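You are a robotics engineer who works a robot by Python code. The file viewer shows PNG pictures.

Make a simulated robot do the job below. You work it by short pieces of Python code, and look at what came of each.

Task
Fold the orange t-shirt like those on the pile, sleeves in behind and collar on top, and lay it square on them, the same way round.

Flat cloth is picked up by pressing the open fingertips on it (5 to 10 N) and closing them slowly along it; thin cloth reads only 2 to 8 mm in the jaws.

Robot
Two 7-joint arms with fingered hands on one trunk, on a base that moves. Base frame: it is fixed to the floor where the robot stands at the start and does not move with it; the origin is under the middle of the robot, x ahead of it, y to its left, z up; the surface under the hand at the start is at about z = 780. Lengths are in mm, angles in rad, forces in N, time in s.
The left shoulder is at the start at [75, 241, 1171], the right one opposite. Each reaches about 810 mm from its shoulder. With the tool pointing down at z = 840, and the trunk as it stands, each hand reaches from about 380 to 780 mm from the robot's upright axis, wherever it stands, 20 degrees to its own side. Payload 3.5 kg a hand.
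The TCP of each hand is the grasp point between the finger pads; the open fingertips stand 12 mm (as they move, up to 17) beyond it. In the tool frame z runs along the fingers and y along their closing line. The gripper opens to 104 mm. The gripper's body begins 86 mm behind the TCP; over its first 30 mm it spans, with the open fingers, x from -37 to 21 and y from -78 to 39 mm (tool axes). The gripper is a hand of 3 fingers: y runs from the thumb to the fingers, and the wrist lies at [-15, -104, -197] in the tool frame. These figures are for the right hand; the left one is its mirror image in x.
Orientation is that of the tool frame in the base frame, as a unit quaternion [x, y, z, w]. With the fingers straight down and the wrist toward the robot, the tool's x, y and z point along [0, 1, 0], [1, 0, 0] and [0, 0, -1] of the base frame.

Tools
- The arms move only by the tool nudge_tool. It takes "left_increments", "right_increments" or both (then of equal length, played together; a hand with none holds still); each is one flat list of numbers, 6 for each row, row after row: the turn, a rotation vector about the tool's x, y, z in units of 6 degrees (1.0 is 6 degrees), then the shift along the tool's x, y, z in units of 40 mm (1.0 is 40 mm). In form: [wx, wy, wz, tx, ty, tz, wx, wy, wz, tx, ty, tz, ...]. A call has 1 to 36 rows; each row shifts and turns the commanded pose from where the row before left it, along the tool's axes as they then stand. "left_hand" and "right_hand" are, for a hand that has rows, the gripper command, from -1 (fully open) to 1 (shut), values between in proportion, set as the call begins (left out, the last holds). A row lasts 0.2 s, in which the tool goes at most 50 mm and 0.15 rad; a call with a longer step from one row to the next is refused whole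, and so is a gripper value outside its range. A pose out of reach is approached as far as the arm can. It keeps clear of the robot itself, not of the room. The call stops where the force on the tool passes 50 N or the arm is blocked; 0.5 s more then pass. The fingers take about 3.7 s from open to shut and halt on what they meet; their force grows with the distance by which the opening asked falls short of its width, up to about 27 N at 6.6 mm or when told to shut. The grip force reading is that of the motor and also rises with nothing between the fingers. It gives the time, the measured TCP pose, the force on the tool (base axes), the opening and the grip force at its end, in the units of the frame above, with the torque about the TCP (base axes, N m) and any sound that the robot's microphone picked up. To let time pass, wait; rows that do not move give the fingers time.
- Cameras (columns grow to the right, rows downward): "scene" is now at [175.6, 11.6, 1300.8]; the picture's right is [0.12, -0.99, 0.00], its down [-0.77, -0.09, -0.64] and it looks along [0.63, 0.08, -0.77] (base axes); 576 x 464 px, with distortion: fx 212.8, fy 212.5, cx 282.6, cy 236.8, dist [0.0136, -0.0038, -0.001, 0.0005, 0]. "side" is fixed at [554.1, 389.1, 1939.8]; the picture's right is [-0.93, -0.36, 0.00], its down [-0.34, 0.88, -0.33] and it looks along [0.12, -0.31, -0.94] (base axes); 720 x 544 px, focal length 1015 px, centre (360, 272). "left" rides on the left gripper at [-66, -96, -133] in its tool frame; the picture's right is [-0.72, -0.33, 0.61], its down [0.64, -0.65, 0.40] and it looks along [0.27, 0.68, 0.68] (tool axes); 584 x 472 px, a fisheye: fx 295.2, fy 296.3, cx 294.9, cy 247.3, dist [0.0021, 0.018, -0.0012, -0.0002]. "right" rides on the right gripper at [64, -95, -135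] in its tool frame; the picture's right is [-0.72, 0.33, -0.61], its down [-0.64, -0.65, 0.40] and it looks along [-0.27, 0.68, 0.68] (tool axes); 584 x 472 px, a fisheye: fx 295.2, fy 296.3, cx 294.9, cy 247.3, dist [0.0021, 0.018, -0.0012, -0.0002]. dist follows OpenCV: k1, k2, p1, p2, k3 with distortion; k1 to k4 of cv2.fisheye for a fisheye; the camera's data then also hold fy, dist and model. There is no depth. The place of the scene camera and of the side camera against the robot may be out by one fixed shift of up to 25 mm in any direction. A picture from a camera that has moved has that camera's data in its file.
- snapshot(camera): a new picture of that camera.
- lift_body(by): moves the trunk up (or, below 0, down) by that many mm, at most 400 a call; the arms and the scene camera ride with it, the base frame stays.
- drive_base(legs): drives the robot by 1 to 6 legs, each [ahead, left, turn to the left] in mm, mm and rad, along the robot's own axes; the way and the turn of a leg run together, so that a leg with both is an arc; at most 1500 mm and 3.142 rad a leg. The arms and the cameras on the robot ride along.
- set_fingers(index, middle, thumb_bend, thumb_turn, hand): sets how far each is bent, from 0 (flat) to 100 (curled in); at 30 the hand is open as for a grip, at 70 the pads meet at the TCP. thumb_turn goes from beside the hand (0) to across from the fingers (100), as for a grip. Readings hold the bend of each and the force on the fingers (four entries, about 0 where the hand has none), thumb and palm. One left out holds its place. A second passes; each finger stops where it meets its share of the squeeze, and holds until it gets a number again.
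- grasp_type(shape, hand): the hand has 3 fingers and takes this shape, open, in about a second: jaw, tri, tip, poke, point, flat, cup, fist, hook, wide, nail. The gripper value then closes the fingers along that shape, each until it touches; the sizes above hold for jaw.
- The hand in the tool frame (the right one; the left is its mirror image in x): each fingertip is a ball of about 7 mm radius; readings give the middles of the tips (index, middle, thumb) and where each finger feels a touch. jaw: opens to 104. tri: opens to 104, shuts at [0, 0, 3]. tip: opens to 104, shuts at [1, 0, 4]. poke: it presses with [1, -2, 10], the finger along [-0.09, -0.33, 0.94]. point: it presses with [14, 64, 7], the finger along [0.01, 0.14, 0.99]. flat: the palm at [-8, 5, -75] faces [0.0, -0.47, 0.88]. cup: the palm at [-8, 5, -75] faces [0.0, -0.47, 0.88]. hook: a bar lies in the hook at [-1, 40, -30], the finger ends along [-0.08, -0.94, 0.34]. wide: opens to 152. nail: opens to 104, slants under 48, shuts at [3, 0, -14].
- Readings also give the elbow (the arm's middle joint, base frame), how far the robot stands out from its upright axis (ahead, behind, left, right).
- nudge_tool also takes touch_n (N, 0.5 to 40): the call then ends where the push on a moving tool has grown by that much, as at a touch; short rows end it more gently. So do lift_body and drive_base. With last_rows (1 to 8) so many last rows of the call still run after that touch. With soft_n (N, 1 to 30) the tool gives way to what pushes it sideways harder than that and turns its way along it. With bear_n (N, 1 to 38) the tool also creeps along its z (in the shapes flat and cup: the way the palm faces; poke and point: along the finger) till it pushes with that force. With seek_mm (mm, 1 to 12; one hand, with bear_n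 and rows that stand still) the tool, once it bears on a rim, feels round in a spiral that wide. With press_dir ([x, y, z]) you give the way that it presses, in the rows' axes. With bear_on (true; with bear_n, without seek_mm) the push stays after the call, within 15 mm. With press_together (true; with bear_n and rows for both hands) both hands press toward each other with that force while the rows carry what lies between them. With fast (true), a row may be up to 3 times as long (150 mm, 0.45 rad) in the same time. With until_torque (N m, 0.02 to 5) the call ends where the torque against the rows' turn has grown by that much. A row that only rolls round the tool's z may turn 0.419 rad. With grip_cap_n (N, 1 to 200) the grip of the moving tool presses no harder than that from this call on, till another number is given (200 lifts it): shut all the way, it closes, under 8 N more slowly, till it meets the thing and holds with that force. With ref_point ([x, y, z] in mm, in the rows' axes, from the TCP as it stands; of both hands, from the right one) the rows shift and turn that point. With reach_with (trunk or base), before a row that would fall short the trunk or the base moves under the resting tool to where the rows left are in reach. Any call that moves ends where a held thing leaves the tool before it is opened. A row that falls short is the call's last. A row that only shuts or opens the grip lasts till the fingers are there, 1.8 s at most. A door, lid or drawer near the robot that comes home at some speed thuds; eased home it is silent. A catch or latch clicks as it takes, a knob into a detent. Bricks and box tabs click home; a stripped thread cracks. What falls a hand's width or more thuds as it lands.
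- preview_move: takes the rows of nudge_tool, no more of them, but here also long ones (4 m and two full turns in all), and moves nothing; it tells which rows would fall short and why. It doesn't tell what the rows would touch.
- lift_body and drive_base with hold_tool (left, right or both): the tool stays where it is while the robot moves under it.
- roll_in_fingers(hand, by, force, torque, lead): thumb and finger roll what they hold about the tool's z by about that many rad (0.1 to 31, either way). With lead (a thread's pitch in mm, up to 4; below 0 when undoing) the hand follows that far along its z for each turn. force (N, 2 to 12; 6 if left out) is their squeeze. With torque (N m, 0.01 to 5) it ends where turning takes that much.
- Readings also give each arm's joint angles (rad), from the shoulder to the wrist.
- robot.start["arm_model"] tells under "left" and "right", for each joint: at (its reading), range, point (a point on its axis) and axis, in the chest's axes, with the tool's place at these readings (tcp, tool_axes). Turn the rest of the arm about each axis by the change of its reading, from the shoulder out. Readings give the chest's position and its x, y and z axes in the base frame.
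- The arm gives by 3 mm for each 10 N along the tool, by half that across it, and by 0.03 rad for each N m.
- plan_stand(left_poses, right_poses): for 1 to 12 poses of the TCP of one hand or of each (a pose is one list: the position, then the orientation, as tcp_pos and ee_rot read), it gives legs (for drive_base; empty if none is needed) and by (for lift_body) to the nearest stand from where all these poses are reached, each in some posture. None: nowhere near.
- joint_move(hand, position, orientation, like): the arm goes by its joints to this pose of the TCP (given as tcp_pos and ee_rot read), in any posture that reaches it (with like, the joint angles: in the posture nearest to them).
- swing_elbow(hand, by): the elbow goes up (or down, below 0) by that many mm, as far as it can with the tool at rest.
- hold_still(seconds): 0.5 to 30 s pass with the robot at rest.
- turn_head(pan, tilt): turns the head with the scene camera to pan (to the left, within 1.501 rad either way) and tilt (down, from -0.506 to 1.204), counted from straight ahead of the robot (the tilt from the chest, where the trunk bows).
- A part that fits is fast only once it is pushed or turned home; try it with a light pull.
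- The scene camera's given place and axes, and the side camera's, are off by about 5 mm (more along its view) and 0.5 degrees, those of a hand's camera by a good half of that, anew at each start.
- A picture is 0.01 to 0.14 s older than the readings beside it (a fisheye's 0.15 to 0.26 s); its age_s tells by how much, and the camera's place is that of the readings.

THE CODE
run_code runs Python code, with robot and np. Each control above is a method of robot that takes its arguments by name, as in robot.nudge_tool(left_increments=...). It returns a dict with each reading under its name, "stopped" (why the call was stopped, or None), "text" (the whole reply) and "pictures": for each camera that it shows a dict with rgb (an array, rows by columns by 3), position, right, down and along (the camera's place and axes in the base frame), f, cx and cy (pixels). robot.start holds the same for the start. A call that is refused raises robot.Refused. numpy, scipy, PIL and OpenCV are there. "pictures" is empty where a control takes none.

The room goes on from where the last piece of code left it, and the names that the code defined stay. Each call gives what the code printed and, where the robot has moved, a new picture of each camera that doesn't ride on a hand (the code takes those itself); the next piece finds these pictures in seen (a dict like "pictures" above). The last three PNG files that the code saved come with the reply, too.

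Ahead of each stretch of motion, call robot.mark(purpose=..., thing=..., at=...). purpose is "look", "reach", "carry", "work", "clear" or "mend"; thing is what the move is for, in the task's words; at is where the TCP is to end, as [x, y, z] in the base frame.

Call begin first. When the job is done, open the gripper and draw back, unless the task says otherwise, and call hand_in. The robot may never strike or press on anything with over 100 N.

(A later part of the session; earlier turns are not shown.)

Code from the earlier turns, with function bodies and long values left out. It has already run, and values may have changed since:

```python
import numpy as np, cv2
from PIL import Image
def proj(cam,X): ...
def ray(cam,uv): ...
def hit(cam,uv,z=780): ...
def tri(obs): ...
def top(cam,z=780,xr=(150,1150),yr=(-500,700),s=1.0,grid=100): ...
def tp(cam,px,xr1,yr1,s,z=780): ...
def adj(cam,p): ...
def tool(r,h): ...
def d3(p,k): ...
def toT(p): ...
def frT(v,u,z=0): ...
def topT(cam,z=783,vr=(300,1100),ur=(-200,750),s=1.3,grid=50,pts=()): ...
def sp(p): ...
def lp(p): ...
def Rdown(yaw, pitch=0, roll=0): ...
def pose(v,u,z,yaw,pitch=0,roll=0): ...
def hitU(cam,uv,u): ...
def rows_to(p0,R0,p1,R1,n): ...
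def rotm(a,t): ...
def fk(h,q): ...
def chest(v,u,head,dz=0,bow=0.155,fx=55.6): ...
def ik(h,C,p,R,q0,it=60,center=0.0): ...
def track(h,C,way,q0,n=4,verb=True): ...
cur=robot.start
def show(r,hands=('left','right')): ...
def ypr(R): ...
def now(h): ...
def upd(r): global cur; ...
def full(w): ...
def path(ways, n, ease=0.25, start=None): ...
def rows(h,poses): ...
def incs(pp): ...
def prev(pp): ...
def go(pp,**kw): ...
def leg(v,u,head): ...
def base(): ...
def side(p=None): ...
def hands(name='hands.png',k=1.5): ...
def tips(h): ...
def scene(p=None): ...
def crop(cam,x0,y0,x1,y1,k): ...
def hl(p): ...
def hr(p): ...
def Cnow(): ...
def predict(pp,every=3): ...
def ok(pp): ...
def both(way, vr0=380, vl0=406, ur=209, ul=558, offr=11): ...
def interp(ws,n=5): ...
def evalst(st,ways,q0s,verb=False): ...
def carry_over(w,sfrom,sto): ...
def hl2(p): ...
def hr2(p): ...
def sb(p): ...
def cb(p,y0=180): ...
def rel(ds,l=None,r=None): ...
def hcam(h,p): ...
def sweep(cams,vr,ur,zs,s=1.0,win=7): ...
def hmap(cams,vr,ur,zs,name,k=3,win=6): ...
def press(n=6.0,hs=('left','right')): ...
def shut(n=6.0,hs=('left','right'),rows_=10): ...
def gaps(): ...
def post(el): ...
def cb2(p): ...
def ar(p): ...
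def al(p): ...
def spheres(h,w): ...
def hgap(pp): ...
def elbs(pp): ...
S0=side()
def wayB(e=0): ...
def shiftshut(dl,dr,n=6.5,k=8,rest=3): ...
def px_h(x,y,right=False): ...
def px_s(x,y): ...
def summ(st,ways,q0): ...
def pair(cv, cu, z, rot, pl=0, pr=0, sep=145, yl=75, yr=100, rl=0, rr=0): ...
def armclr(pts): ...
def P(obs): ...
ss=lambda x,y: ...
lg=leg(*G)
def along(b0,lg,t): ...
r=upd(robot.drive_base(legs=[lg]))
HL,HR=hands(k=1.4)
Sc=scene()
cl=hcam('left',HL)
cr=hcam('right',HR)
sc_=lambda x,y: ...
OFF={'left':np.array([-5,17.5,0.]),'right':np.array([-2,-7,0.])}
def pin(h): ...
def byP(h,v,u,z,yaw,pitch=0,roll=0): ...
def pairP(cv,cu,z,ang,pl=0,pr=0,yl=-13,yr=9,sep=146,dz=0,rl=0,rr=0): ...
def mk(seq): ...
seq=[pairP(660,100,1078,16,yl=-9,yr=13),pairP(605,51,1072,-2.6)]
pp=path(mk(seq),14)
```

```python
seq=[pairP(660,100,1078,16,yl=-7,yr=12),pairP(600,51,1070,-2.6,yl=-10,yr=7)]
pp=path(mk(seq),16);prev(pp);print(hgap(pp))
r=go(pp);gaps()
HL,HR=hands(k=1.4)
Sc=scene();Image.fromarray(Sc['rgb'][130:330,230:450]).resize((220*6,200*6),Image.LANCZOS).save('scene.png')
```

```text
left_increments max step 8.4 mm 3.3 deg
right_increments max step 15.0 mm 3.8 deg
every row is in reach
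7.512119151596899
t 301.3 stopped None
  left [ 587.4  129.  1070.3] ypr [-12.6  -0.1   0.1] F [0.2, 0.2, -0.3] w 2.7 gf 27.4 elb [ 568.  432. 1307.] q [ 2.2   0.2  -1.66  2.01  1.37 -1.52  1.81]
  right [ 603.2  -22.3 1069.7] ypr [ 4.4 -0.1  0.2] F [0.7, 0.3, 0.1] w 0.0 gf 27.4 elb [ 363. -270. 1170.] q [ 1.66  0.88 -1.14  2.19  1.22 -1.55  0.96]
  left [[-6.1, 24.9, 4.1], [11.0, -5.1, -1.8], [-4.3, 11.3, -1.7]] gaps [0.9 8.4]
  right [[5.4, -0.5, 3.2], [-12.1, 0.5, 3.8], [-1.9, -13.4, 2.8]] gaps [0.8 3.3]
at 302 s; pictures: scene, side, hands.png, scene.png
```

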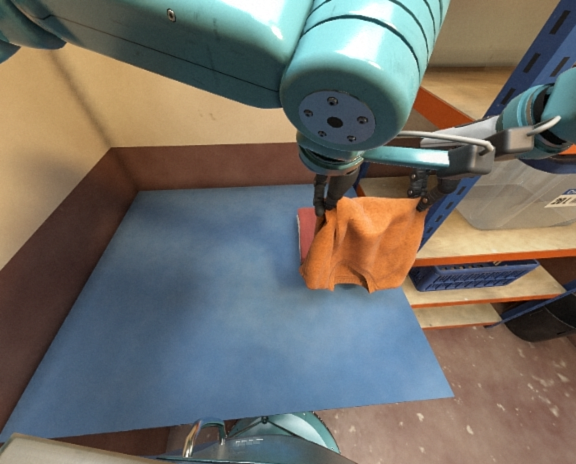

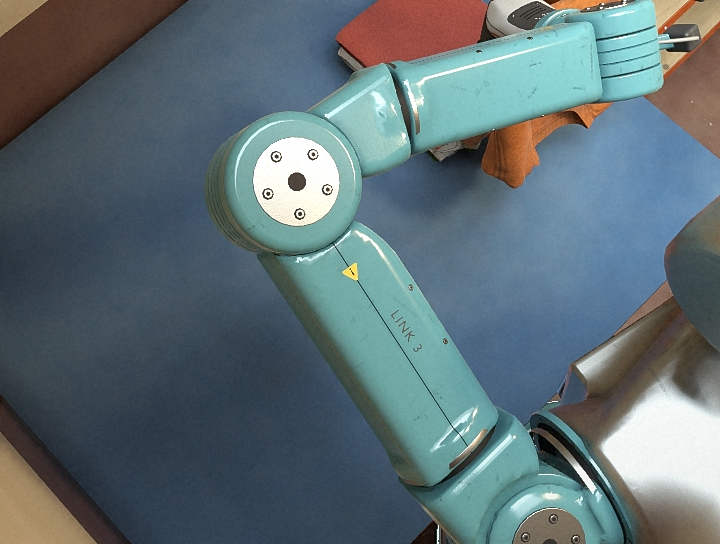

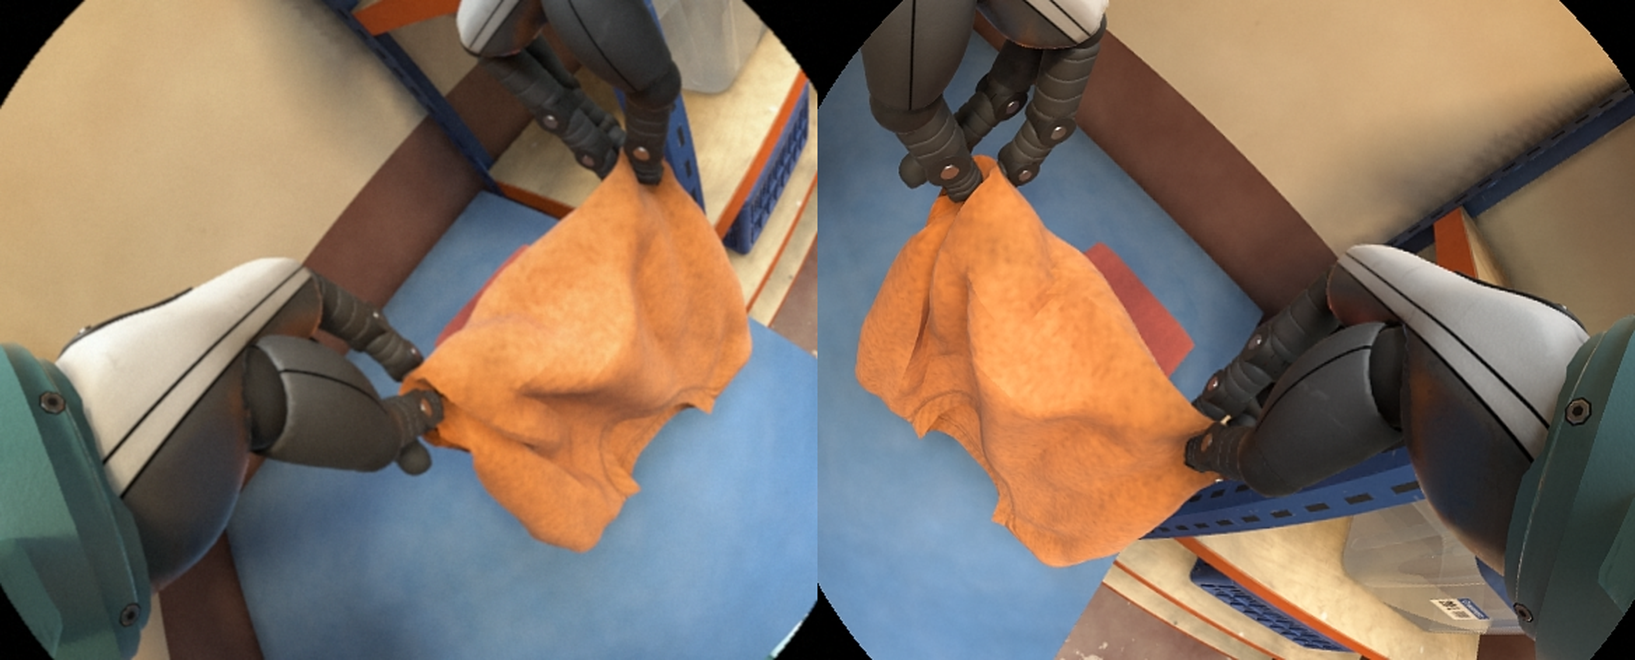

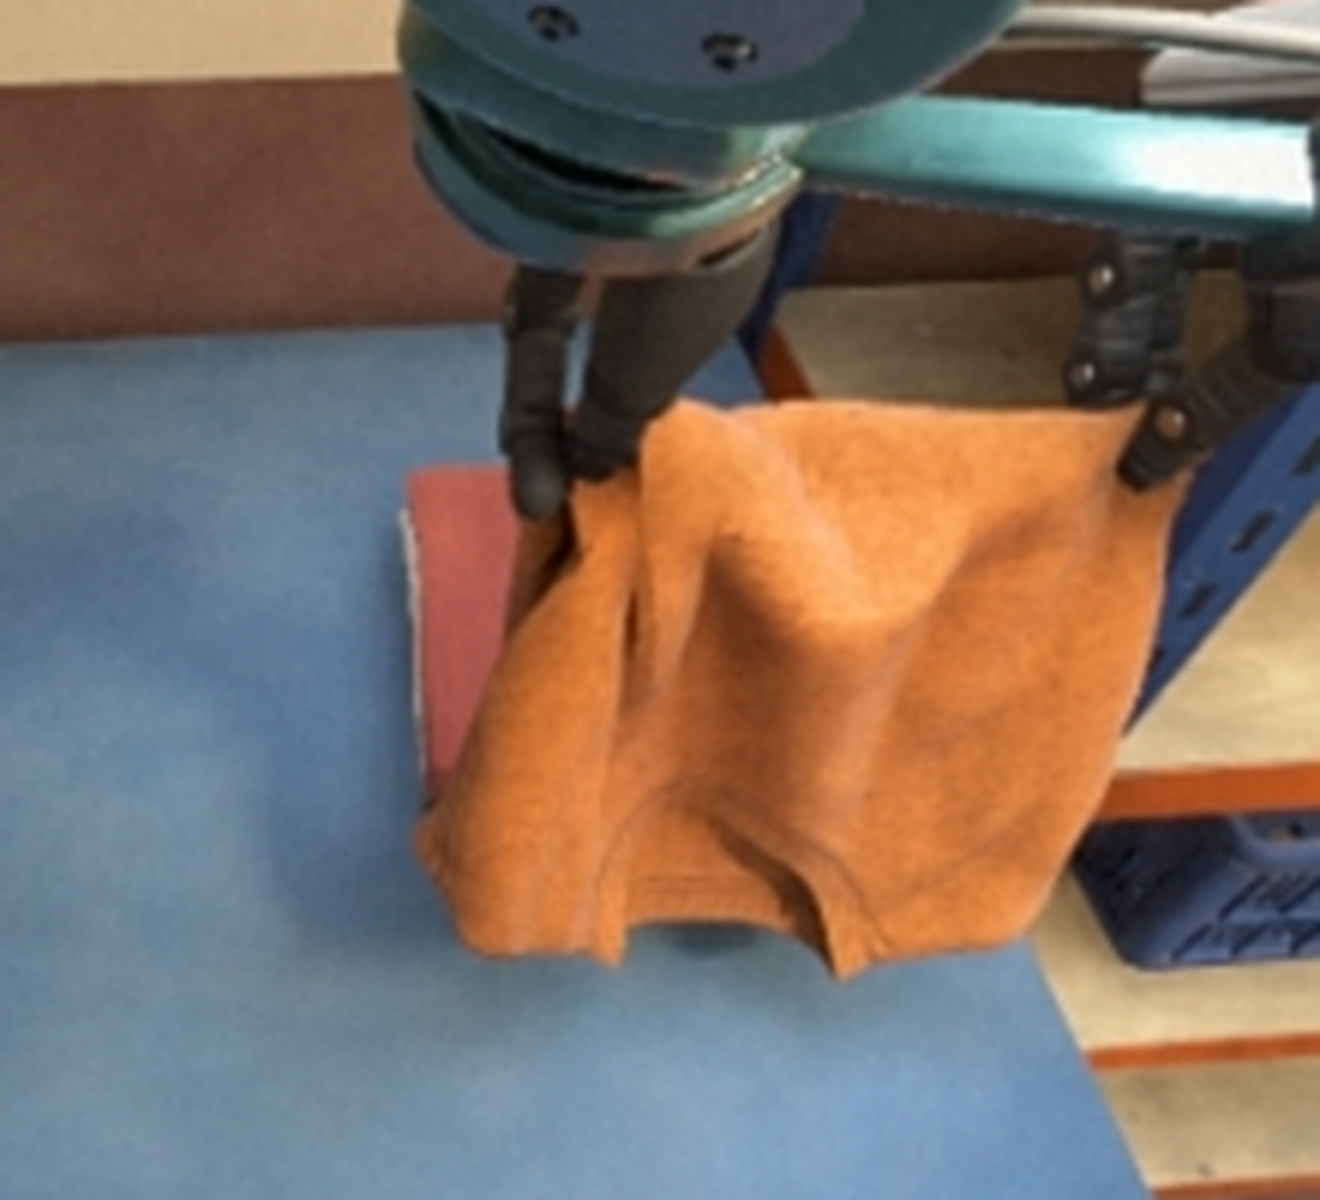

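```python
def cu(v): return 51-(v-600)*np.tan(np.radians(2.6))
def PP(v,z,pl=0,pr=0,sep=146,du=0): return pairP(v,cu(v)+du,z,-2.6,pl,pr,yl=-10,yr=7,sep=sep)
for pl,pr in [(-10,-10),(-8,-4),(0,0)]:
    seq=[PP(592,1034),PP(632,1021),PP(700,966,pl*.5,pr*.5),PP(770,902,pl,pr),PP(815,868,pl,pr),PP(836,860,pl,pr)]
    pp=path(mk(seq),24,ease=0.15);prev(pp);print(hgap(pp))
    q=np.array(cur['right_joint angles']);o=[]
    for a in pp['right']:
        q,e,er,pts=ik('right',Cnow(),frT(*a[:3]),Rdown(*a[3:]),q);o.append(int(armclr(pts)))
    print(o,q.round(2),toT(pts[3]).round(0),toT(pts[5]).round(0))
```

```text
left_increments max step 19.9 mm 1.2 deg
right_increments max step 19.9 mm 1.2 deg
every row is in reach
1.6720367519593538
[177, 180, 182, 181, 167, 151, 139, 127, 115, 104, 94, 85, 76, 69, 62, 58, 54, 53, 52, 53, 57, 63, 72, 80] [ 1.5   0.03 -1.28  0.35  1.21 -0.99  0.04] [ 495.  -56. 1112.] [ 772.  -53. 1071.]
left_increments max step 19.9 mm 1.0 deg
right_increments max step 19.9 mm 0.5 deg
every row is in reach
0.16779722071189695
[177, 180, 182, 181, 167, 151, 139, 128, 118, 108, 99, 91, 83, 75, 69, 64, 59, 56, 53, 52, 51, 54, 57, 58] [ 1.44  0.21 -1.31  0.74  1.09 -0.94  0.27] [ 478. -110. 1094.] [ 750.  -55. 1064.]
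left_increments max step 19.9 mm 0.0 deg
right_increments max step 19.9 mm 0.1 deg
every row is in reach
7.982075648805761
[176, 180, 182, 181, 167, 151, 139, 129, 120, 111, 102, 94, 87, 80, 74, 69, 63, 59, 56, 52, 51, 51, 52, 53] [ 1.42  0.29 -1.33  0.88  1.02 -0.88  0.38] [ 468. -130. 1087.] [ 736.  -56. 1057.]
at 303 s; pictures: scene, side
```

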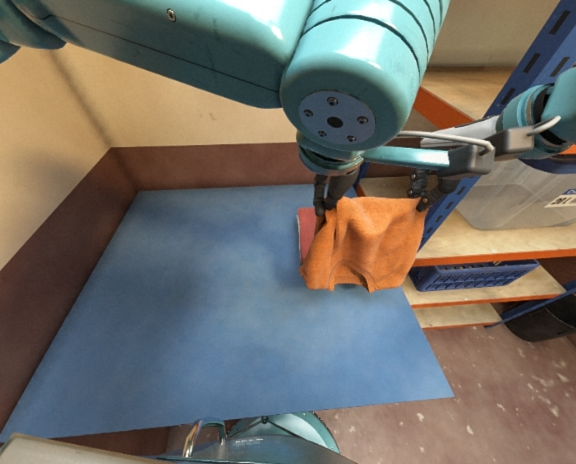

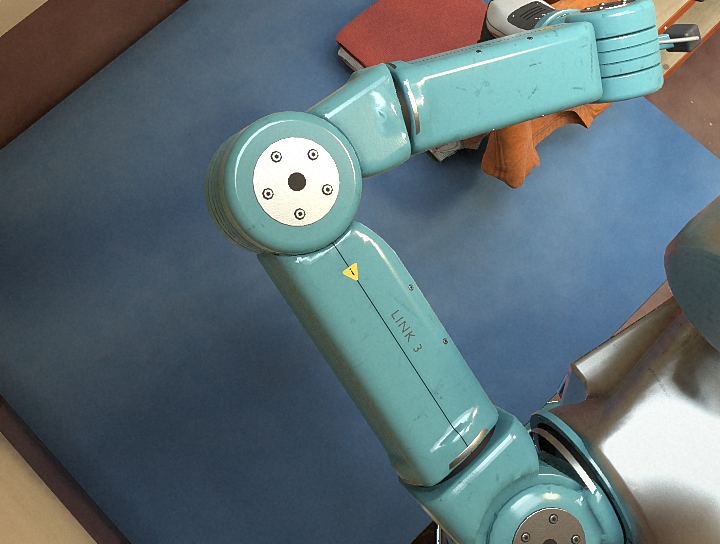

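```python
def PP(v,z,k=1.0,sep=146,du=0,pk=None):
    pk=k if pk is None else pk
    return pairP(v,cu(v)+du,z,-2.6,-5*pk,-9*pk,yl=-10-k,yr=7,sep=sep,rl=-6*k,rr=-6*k)
seq=[PP(592,1034,0),PP(632,1021,.2),PP(700,966,.8),PP(770,902),PP(815,868),PP(836,860)]
pp=path(mk(seq),24,ease=0.15);prev(pp);print(hgap(pp))
q=np.array(cur['right_joint angles']);o=[]
for a in pp['right']:
    q,e,er,pts=ik('right',Cnow(),frT(*a[:3]),Rdown(*a[3:]),q);o.append(int(armclr(pts)))
print(o,q.round(2),toT(pts[3]).round(0),toT(pts[5]).round(0))
if ok(pp) and hgap(pp)>4:
    pp=path(mk([PP(592,1036,0),PP(612,1024,.1),PP(640,1016,.3),PP(690,975,.75)]),13,ease=0.2)
    r=go(pp);gaps()
    HL,HR=hands(k=1.4)
    Sc=scene();Image.fromarray(Sc['rgb'][130:330,230:450]).resize((220*6,200*6),Image.LANCZOS).save('scene.png')
    S=side();Image.fromarray(S['rgb'][0:230,320:620]).resize((300*4,230*4),Image.LANCZOS).save('side.png')
```

```text
left_increments max step 19.9 mm 1.0 deg
right_increments max step 19.9 mm 1.4 deg
every row is in reach
8.04835318843358
[176, 180, 181, 181, 167, 149, 137, 126, 116, 107, 99, 92, 86, 81, 76, 72, 69, 67, 66, 67, 69, 74, 81, 86] [ 1.49  0.07 -1.34  0.52  1.09 -1.    0.17] [ 492.  -69. 1107.] [ 767.  -33. 1070.]
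t 305.8 stopped None
  left [677.4 126.2 975.4] ypr [-13.5  -3.5  -4.4] F [-0.2, 0.0, 0.3] w 2.7 gf 27.2 elb [ 594.  450. 1238.] q [ 1.96  0.27 -1.83  1.79  1.16 -1.24  1.64]
  right [693.8 -27.  974.1] ypr [ 4.5 -6.5 -4.5] F [0.5, 0.7, -0.1] w 0.0 gf 27.1 elb [ 414. -225. 1137.] q [ 1.55  0.66 -1.31  1.76  1.04 -1.41  0.76]
  left [[-6.1, 24.9, 4.1], [11.0, -5.1, -1.8], [-4.3, 11.3, -1.7]] gaps [0.9 8.4]
  right [[5.4, -0.5, 3.2], [-12.1, 0.5, 3.8], [-1.8, -13.5, 3.9]] gaps [0.9 3.4]
at 306 s; pictures: scene, side, hands.png, scene.png, side.png
```

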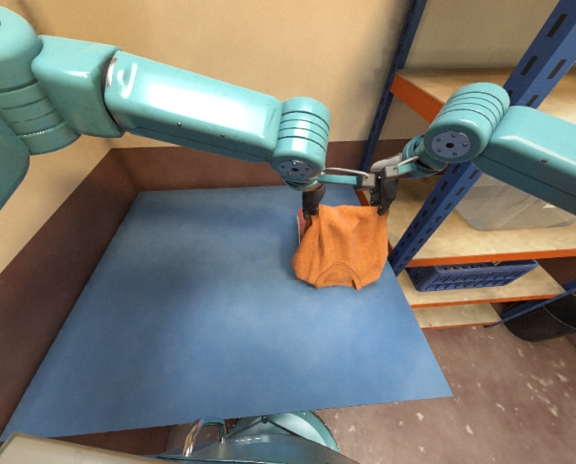

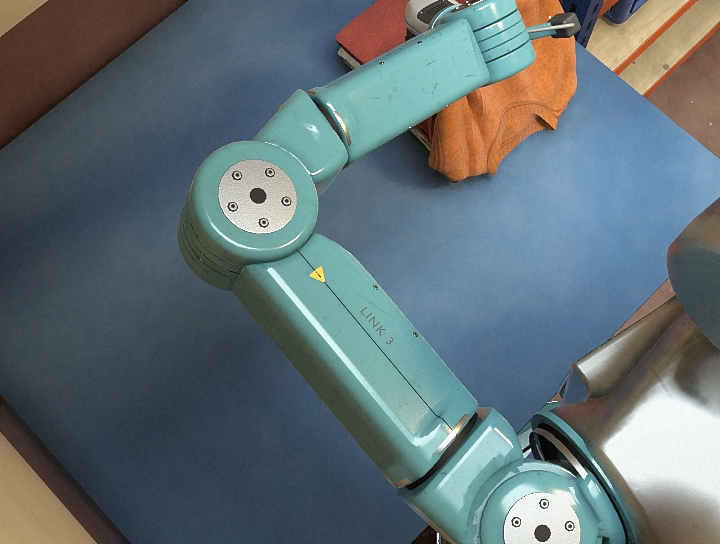

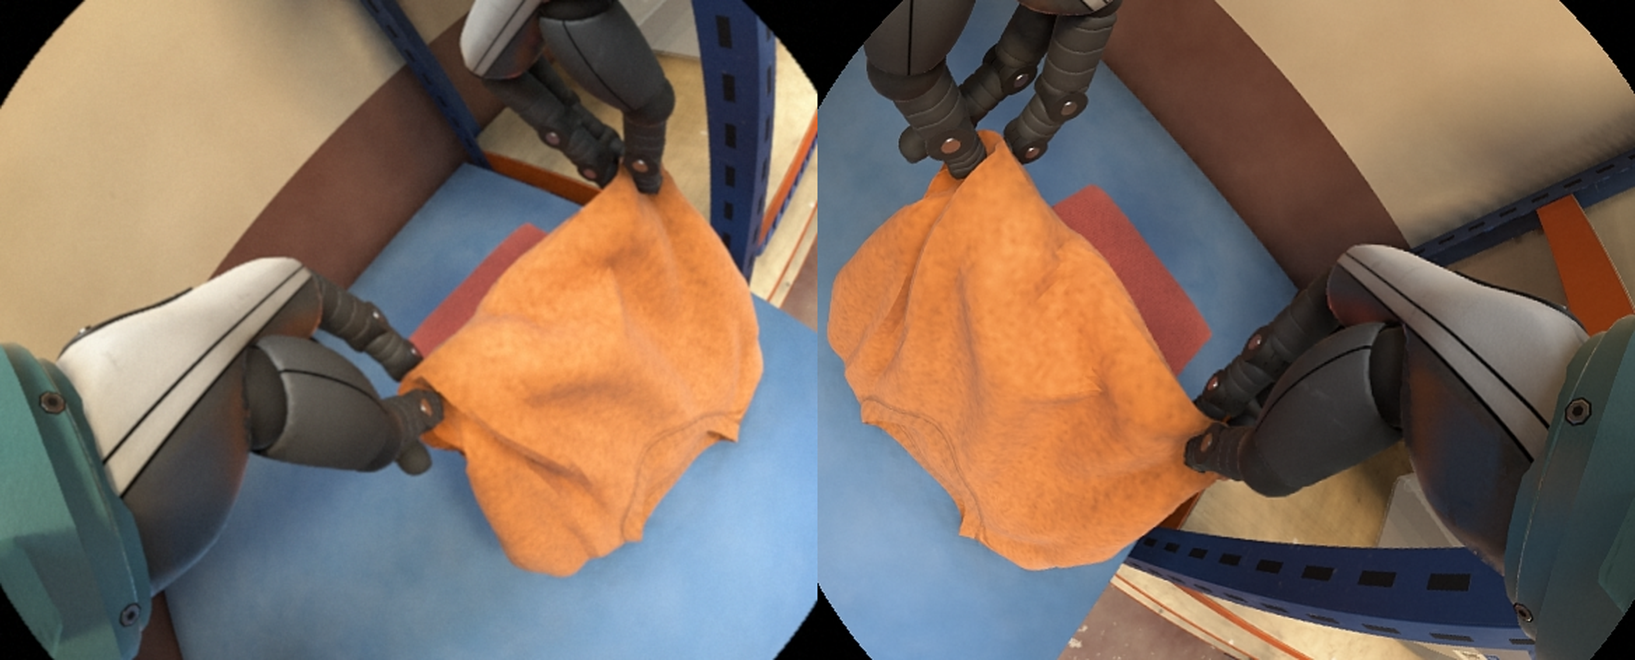

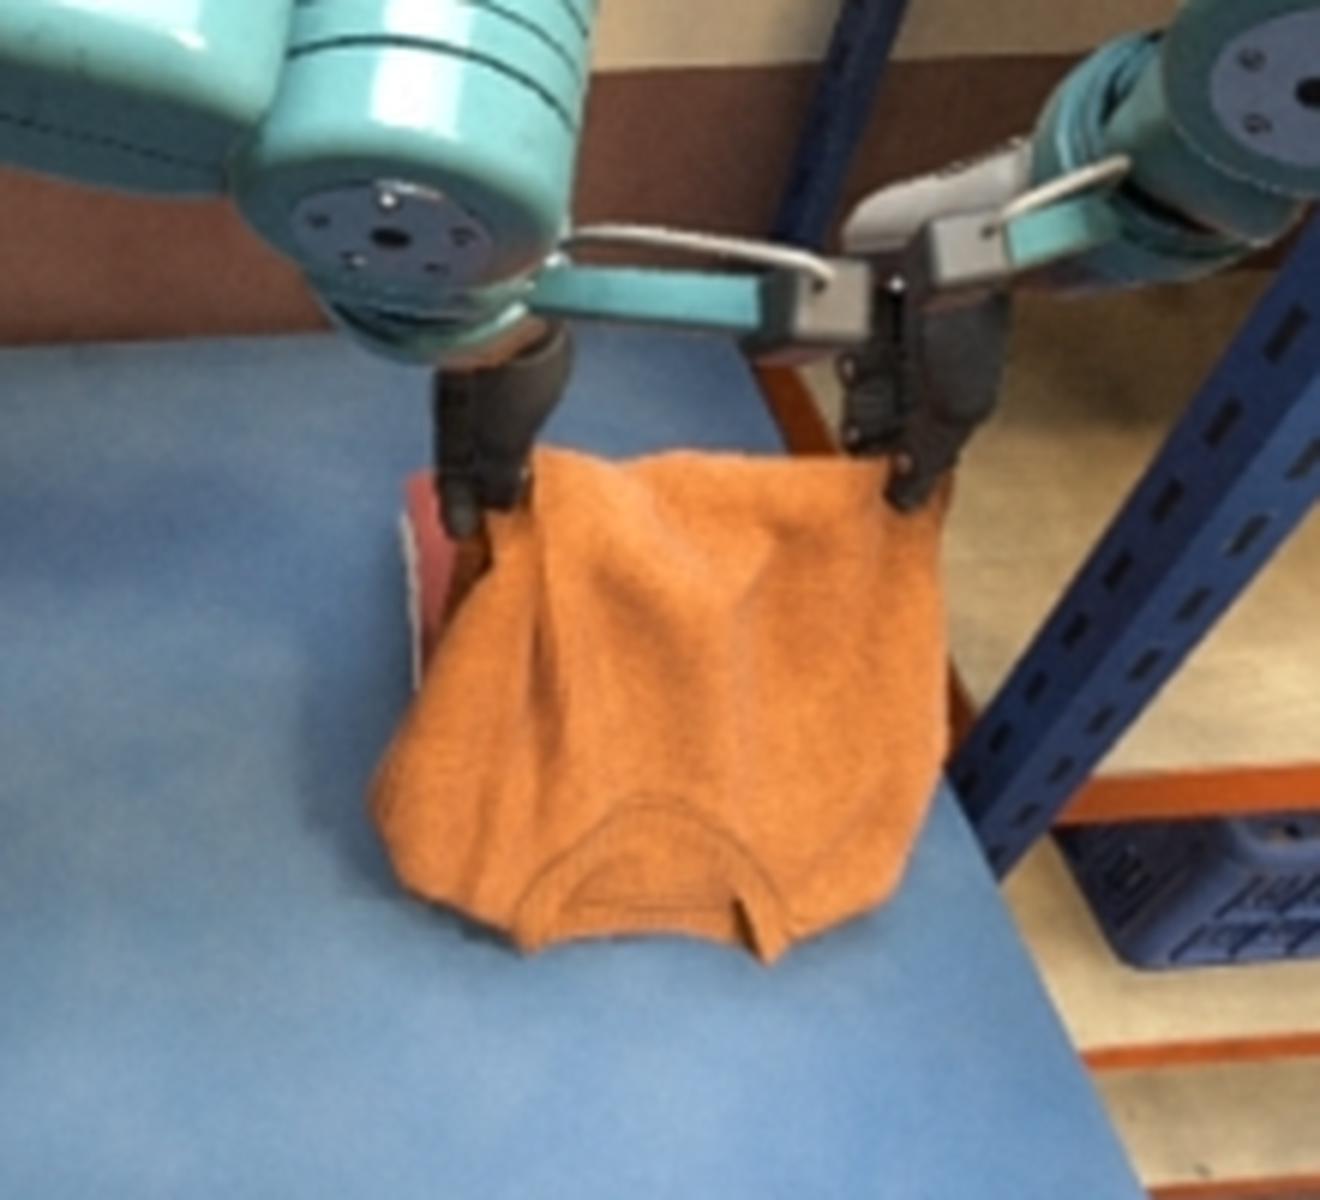

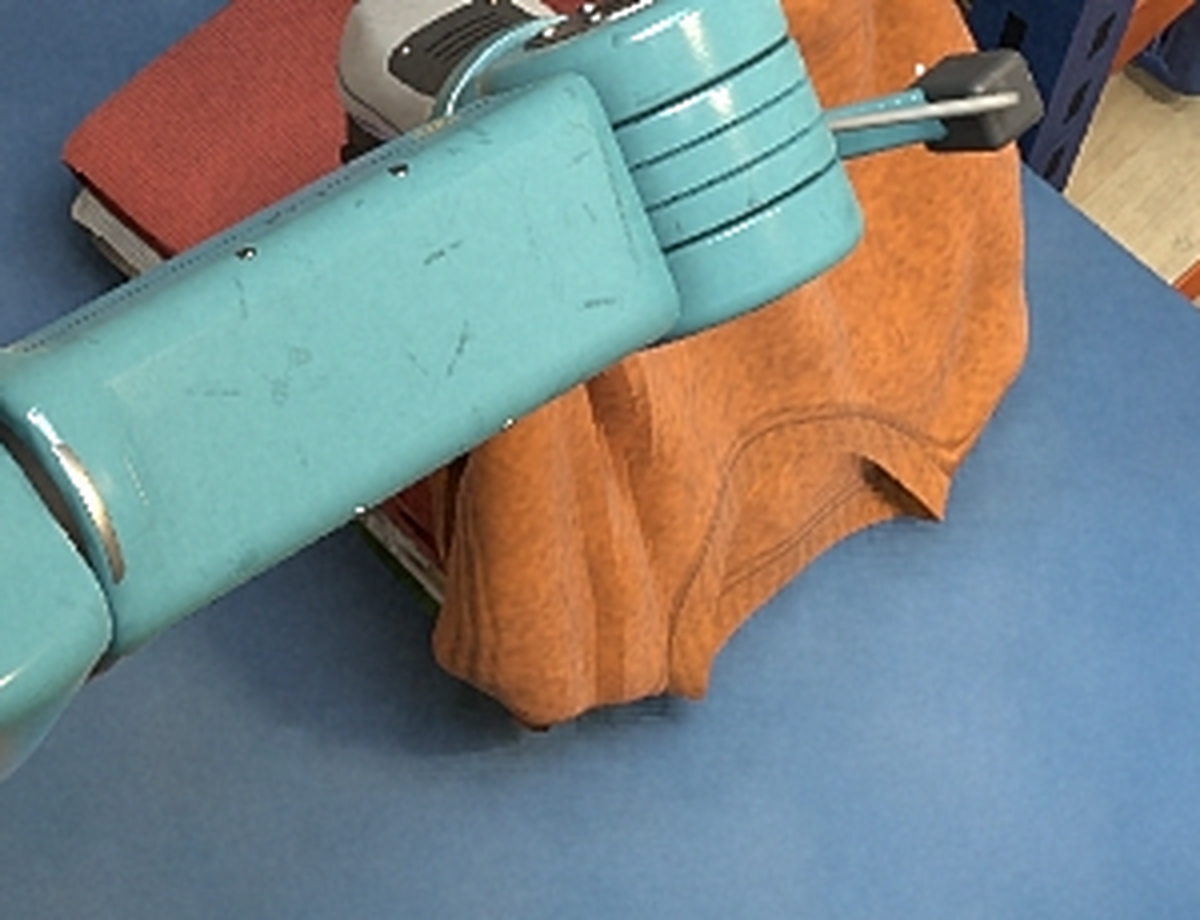

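```python
cl=hcam('left',HL);cr=hcam('right',HR)
sc_=lambda x,y:(230+x/6,130+y/6);ss=lambda x,y:(320+x/4,y/4)
print('L tip',P([(Sc,sc_(528,955)),(cl,px_h(640,540)),(cr,px_h(864,421,1)),(S,ss(703,697))]))
print('R tip',P([(Sc,sc_(768,966)),(cl,px_h(736,442)),(cr,px_h(961,535,1)),(S,ss(942,520))]))
print('L bulge',P([(Sc,sc_(368,800)),(S,ss(435,650))]))
print('L sh',P([(Sc,sc_(405,890)),(S,ss(540,725))]))
print('R sh',P([(Sc,sc_(890,888)),(S,ss(1027,365))]))
pp=path(mk([PP(735,937),PP(775,902)]),8,ease=0.25)
r=go(pp);gaps()
HL,HR=hands(k=1.4)
Sc=scene();Image.fromarray(Sc['rgb'][130:330,230:450]).resize((220*6,200*6),Image.LANCZOS).save('scene.png')
S=side();Image.fromarray(S['rgb'][0:230,320:620]).resize((300*4,230*4),Image.LANCZOS).save('side.png')
```

```text
L tip (array([588., 104., 801.]), array([3.3, 0.9, 1. , 3.8]))
R tip (array([579.,   2., 793.]), array([2.3, 1.4, 1.5, 3.4]))
L bulge (array([636., 172., 858.]), array([0.1, 0.1]))
L sh (array([603., 160., 841.]), array([0.3, 0.3]))
R sh (array([577., -22., 863.]), array([2.1, 2.1]))
t 308.1 stopped None
  left [762.2 121.7 903.4] ypr [-13.6  -4.8  -6.1] F [-0.6, 0.5, 0.5] w 2.7 gf 27.3 elb [ 601.  433. 1183.] q [ 1.8   0.22 -1.9   1.4   1.15 -1.    1.4 ]
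  right [778.4 -30.7 900.6] ypr [ 4.4 -9.1 -6. ] F [0.4, 0.4, -0.2] w 0.0 gf 27.1 elb [ 458. -161. 1109.] q [ 1.49  0.4  -1.36  1.22  1.   -1.23  0.52]
  left [[-6.1, 24.9, 4.1], [11.0, -5.1, -1.8], [-4.3, 11.3, -1.7]] gaps [0.9 8.4]
  right [[5.4, -0.5, 3.2], [-12.1, 0.5, 3.8], [-1.8, -13.5, 3.9]] gaps [0.9 3.4]
at 308 s; pictures: scene, side, hands.png, scene.png, side.png
```

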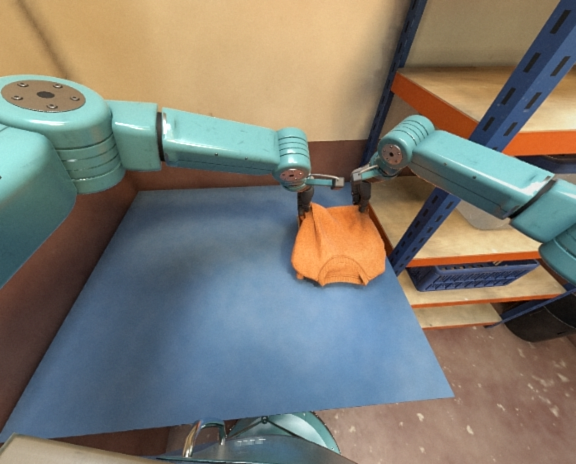

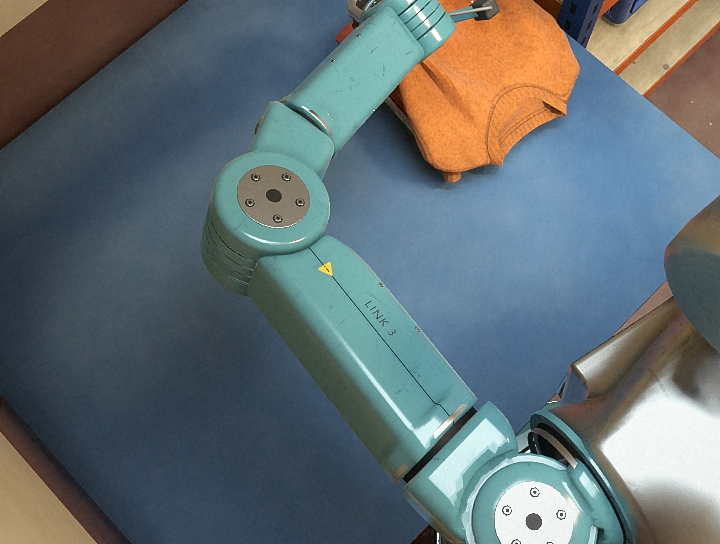

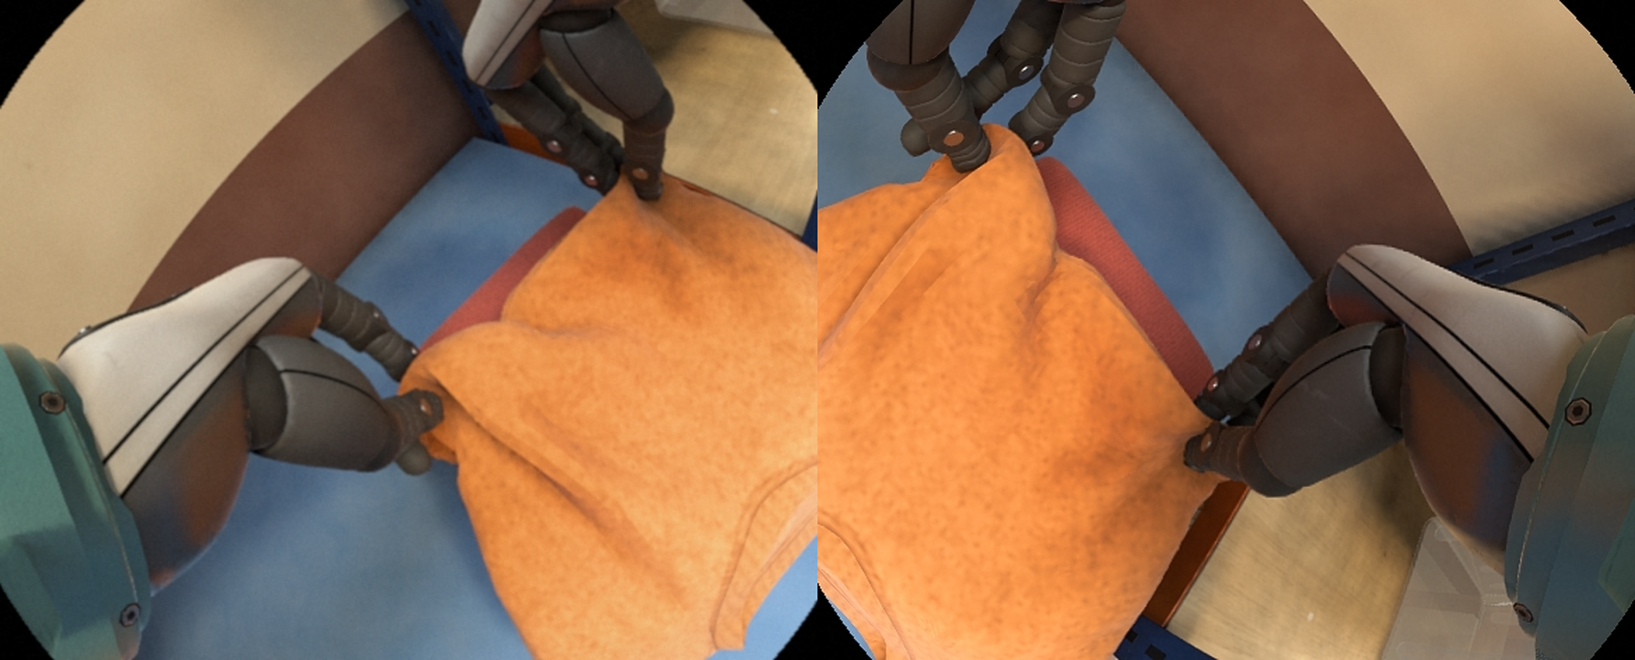

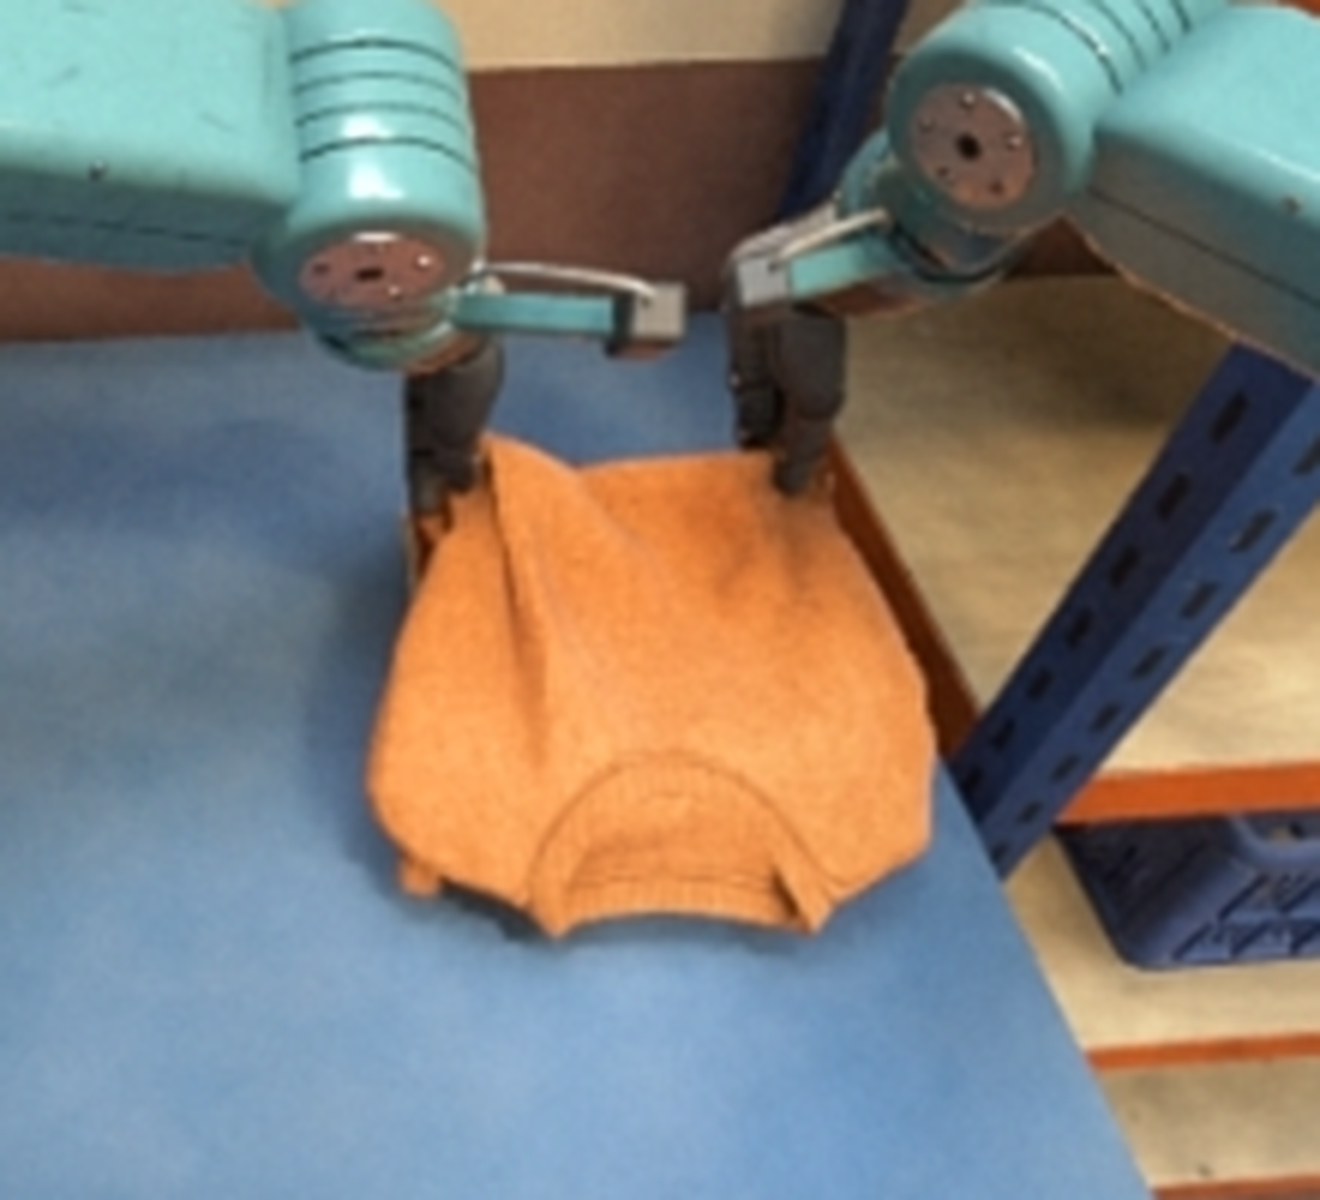

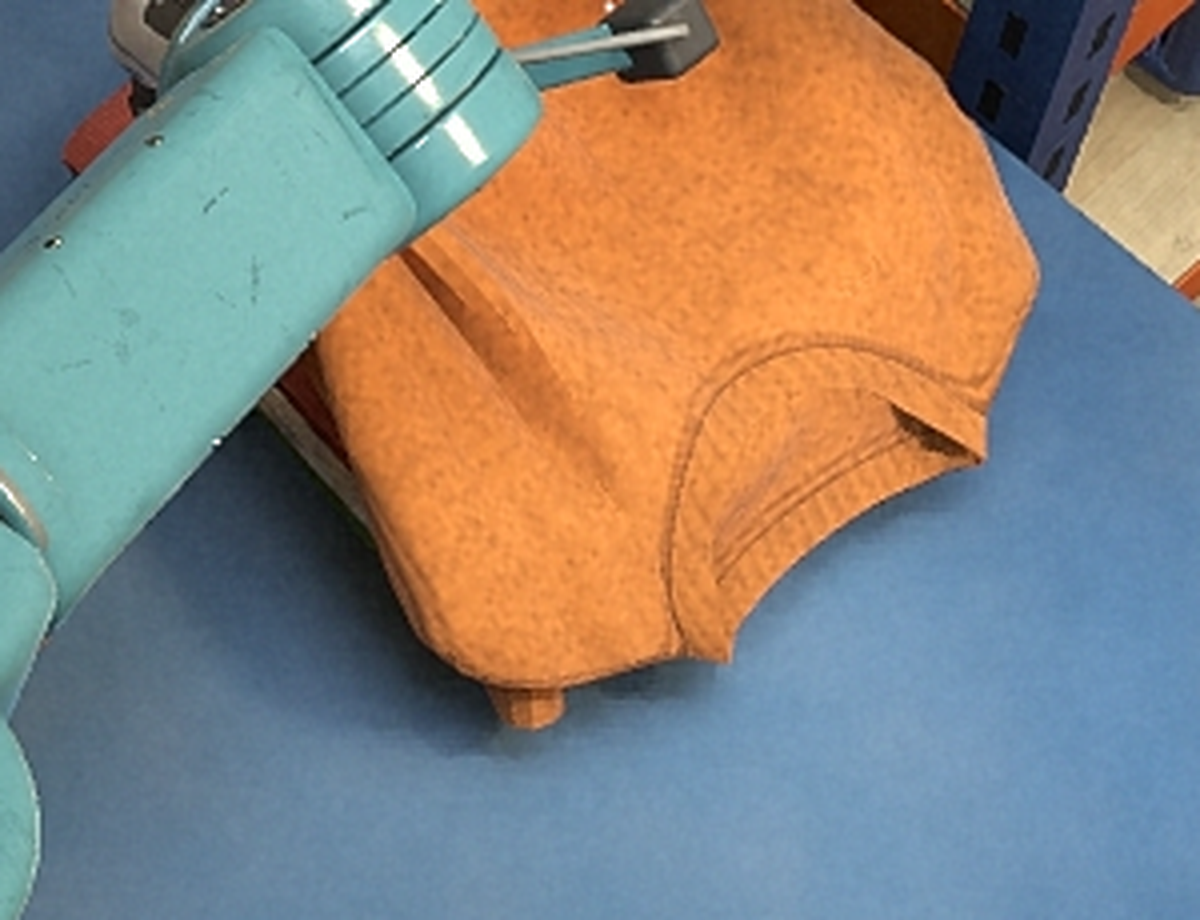

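```python
cl=hcam('left',HL);cr=hcam('right',HR)
print('L tip',P([(Sc,sc_(556,938)),(S,ss(730,661))]))
print('R tip',P([(Sc,sc_(816,933)),(S,ss(985,461))]))
print('L bulge',P([(Sc,sc_(368,790)),(S,ss(430,645))]))
print('nub',P([(Sc,sc_(418,893)),(S,ss(535,728))]))
print('R sh',P([(Sc,sc_(925,850)),(S,ss(1040,280))]))
pp=path(mk([PP(805,880),PP(828,866)]),7,ease=0.25)
r=go(pp);gaps()
HL,HR=hands(k=1.4)
Sc=scene();Image.fromarray(Sc['rgb'][130:330,230:450]).resize((220*6,200*6),Image.LANCZOS).save('scene.png')
S=side();Image.fromarray(S['rgb'][0:230,320:620]).resize((300*4,230*4),Image.LANCZOS).save('side.png')
```

```text
L tip (array([579., 103., 837.]), array([0.4, 0.4]))
R tip (array([567.,   6., 849.]), array([0.4, 0.4]))
L bulge (array([638., 172., 861.]), array([0.5, 0.5]))
nub (array([609., 154., 824.]), array([1.8, 1.8]))
R sh (array([594., -44., 861.]), array([0.6, 0.6]))
t 310.1 stopped None
  left [814.7 119.7 866.3] ypr [-13.4  -5.1  -6.1] F [-0.6, 0.5, 0.8] w 2.7 gf 27.4 elb [ 597.  403. 1146.] q [ 1.67  0.12 -1.87  1.04  1.21 -0.89  1.15]
  right [830.3 -32.3 865.5] ypr [ 4.4 -9.1 -6. ] F [-0.8, 2.0, 1.2] w 0.0 gf 26.7 elb [ 486.  -91. 1103.] q [ 1.48  0.15 -1.33  0.69  1.04 -1.06  0.26]
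  left [[-6.1, 24.9, 4.1], [11.0, -5.1, -1.8], [-4.3, 11.3, -1.7]] gaps [0.9 8.4]
  right [[5.4, -0.5, 3.2], [-12.1, 0.5, 3.8], [-1.6, -14.3, 3.1]] gaps [1.5 4.2]
at 311 s; pictures: scene, side, hands.png, scene.png, side.png
```

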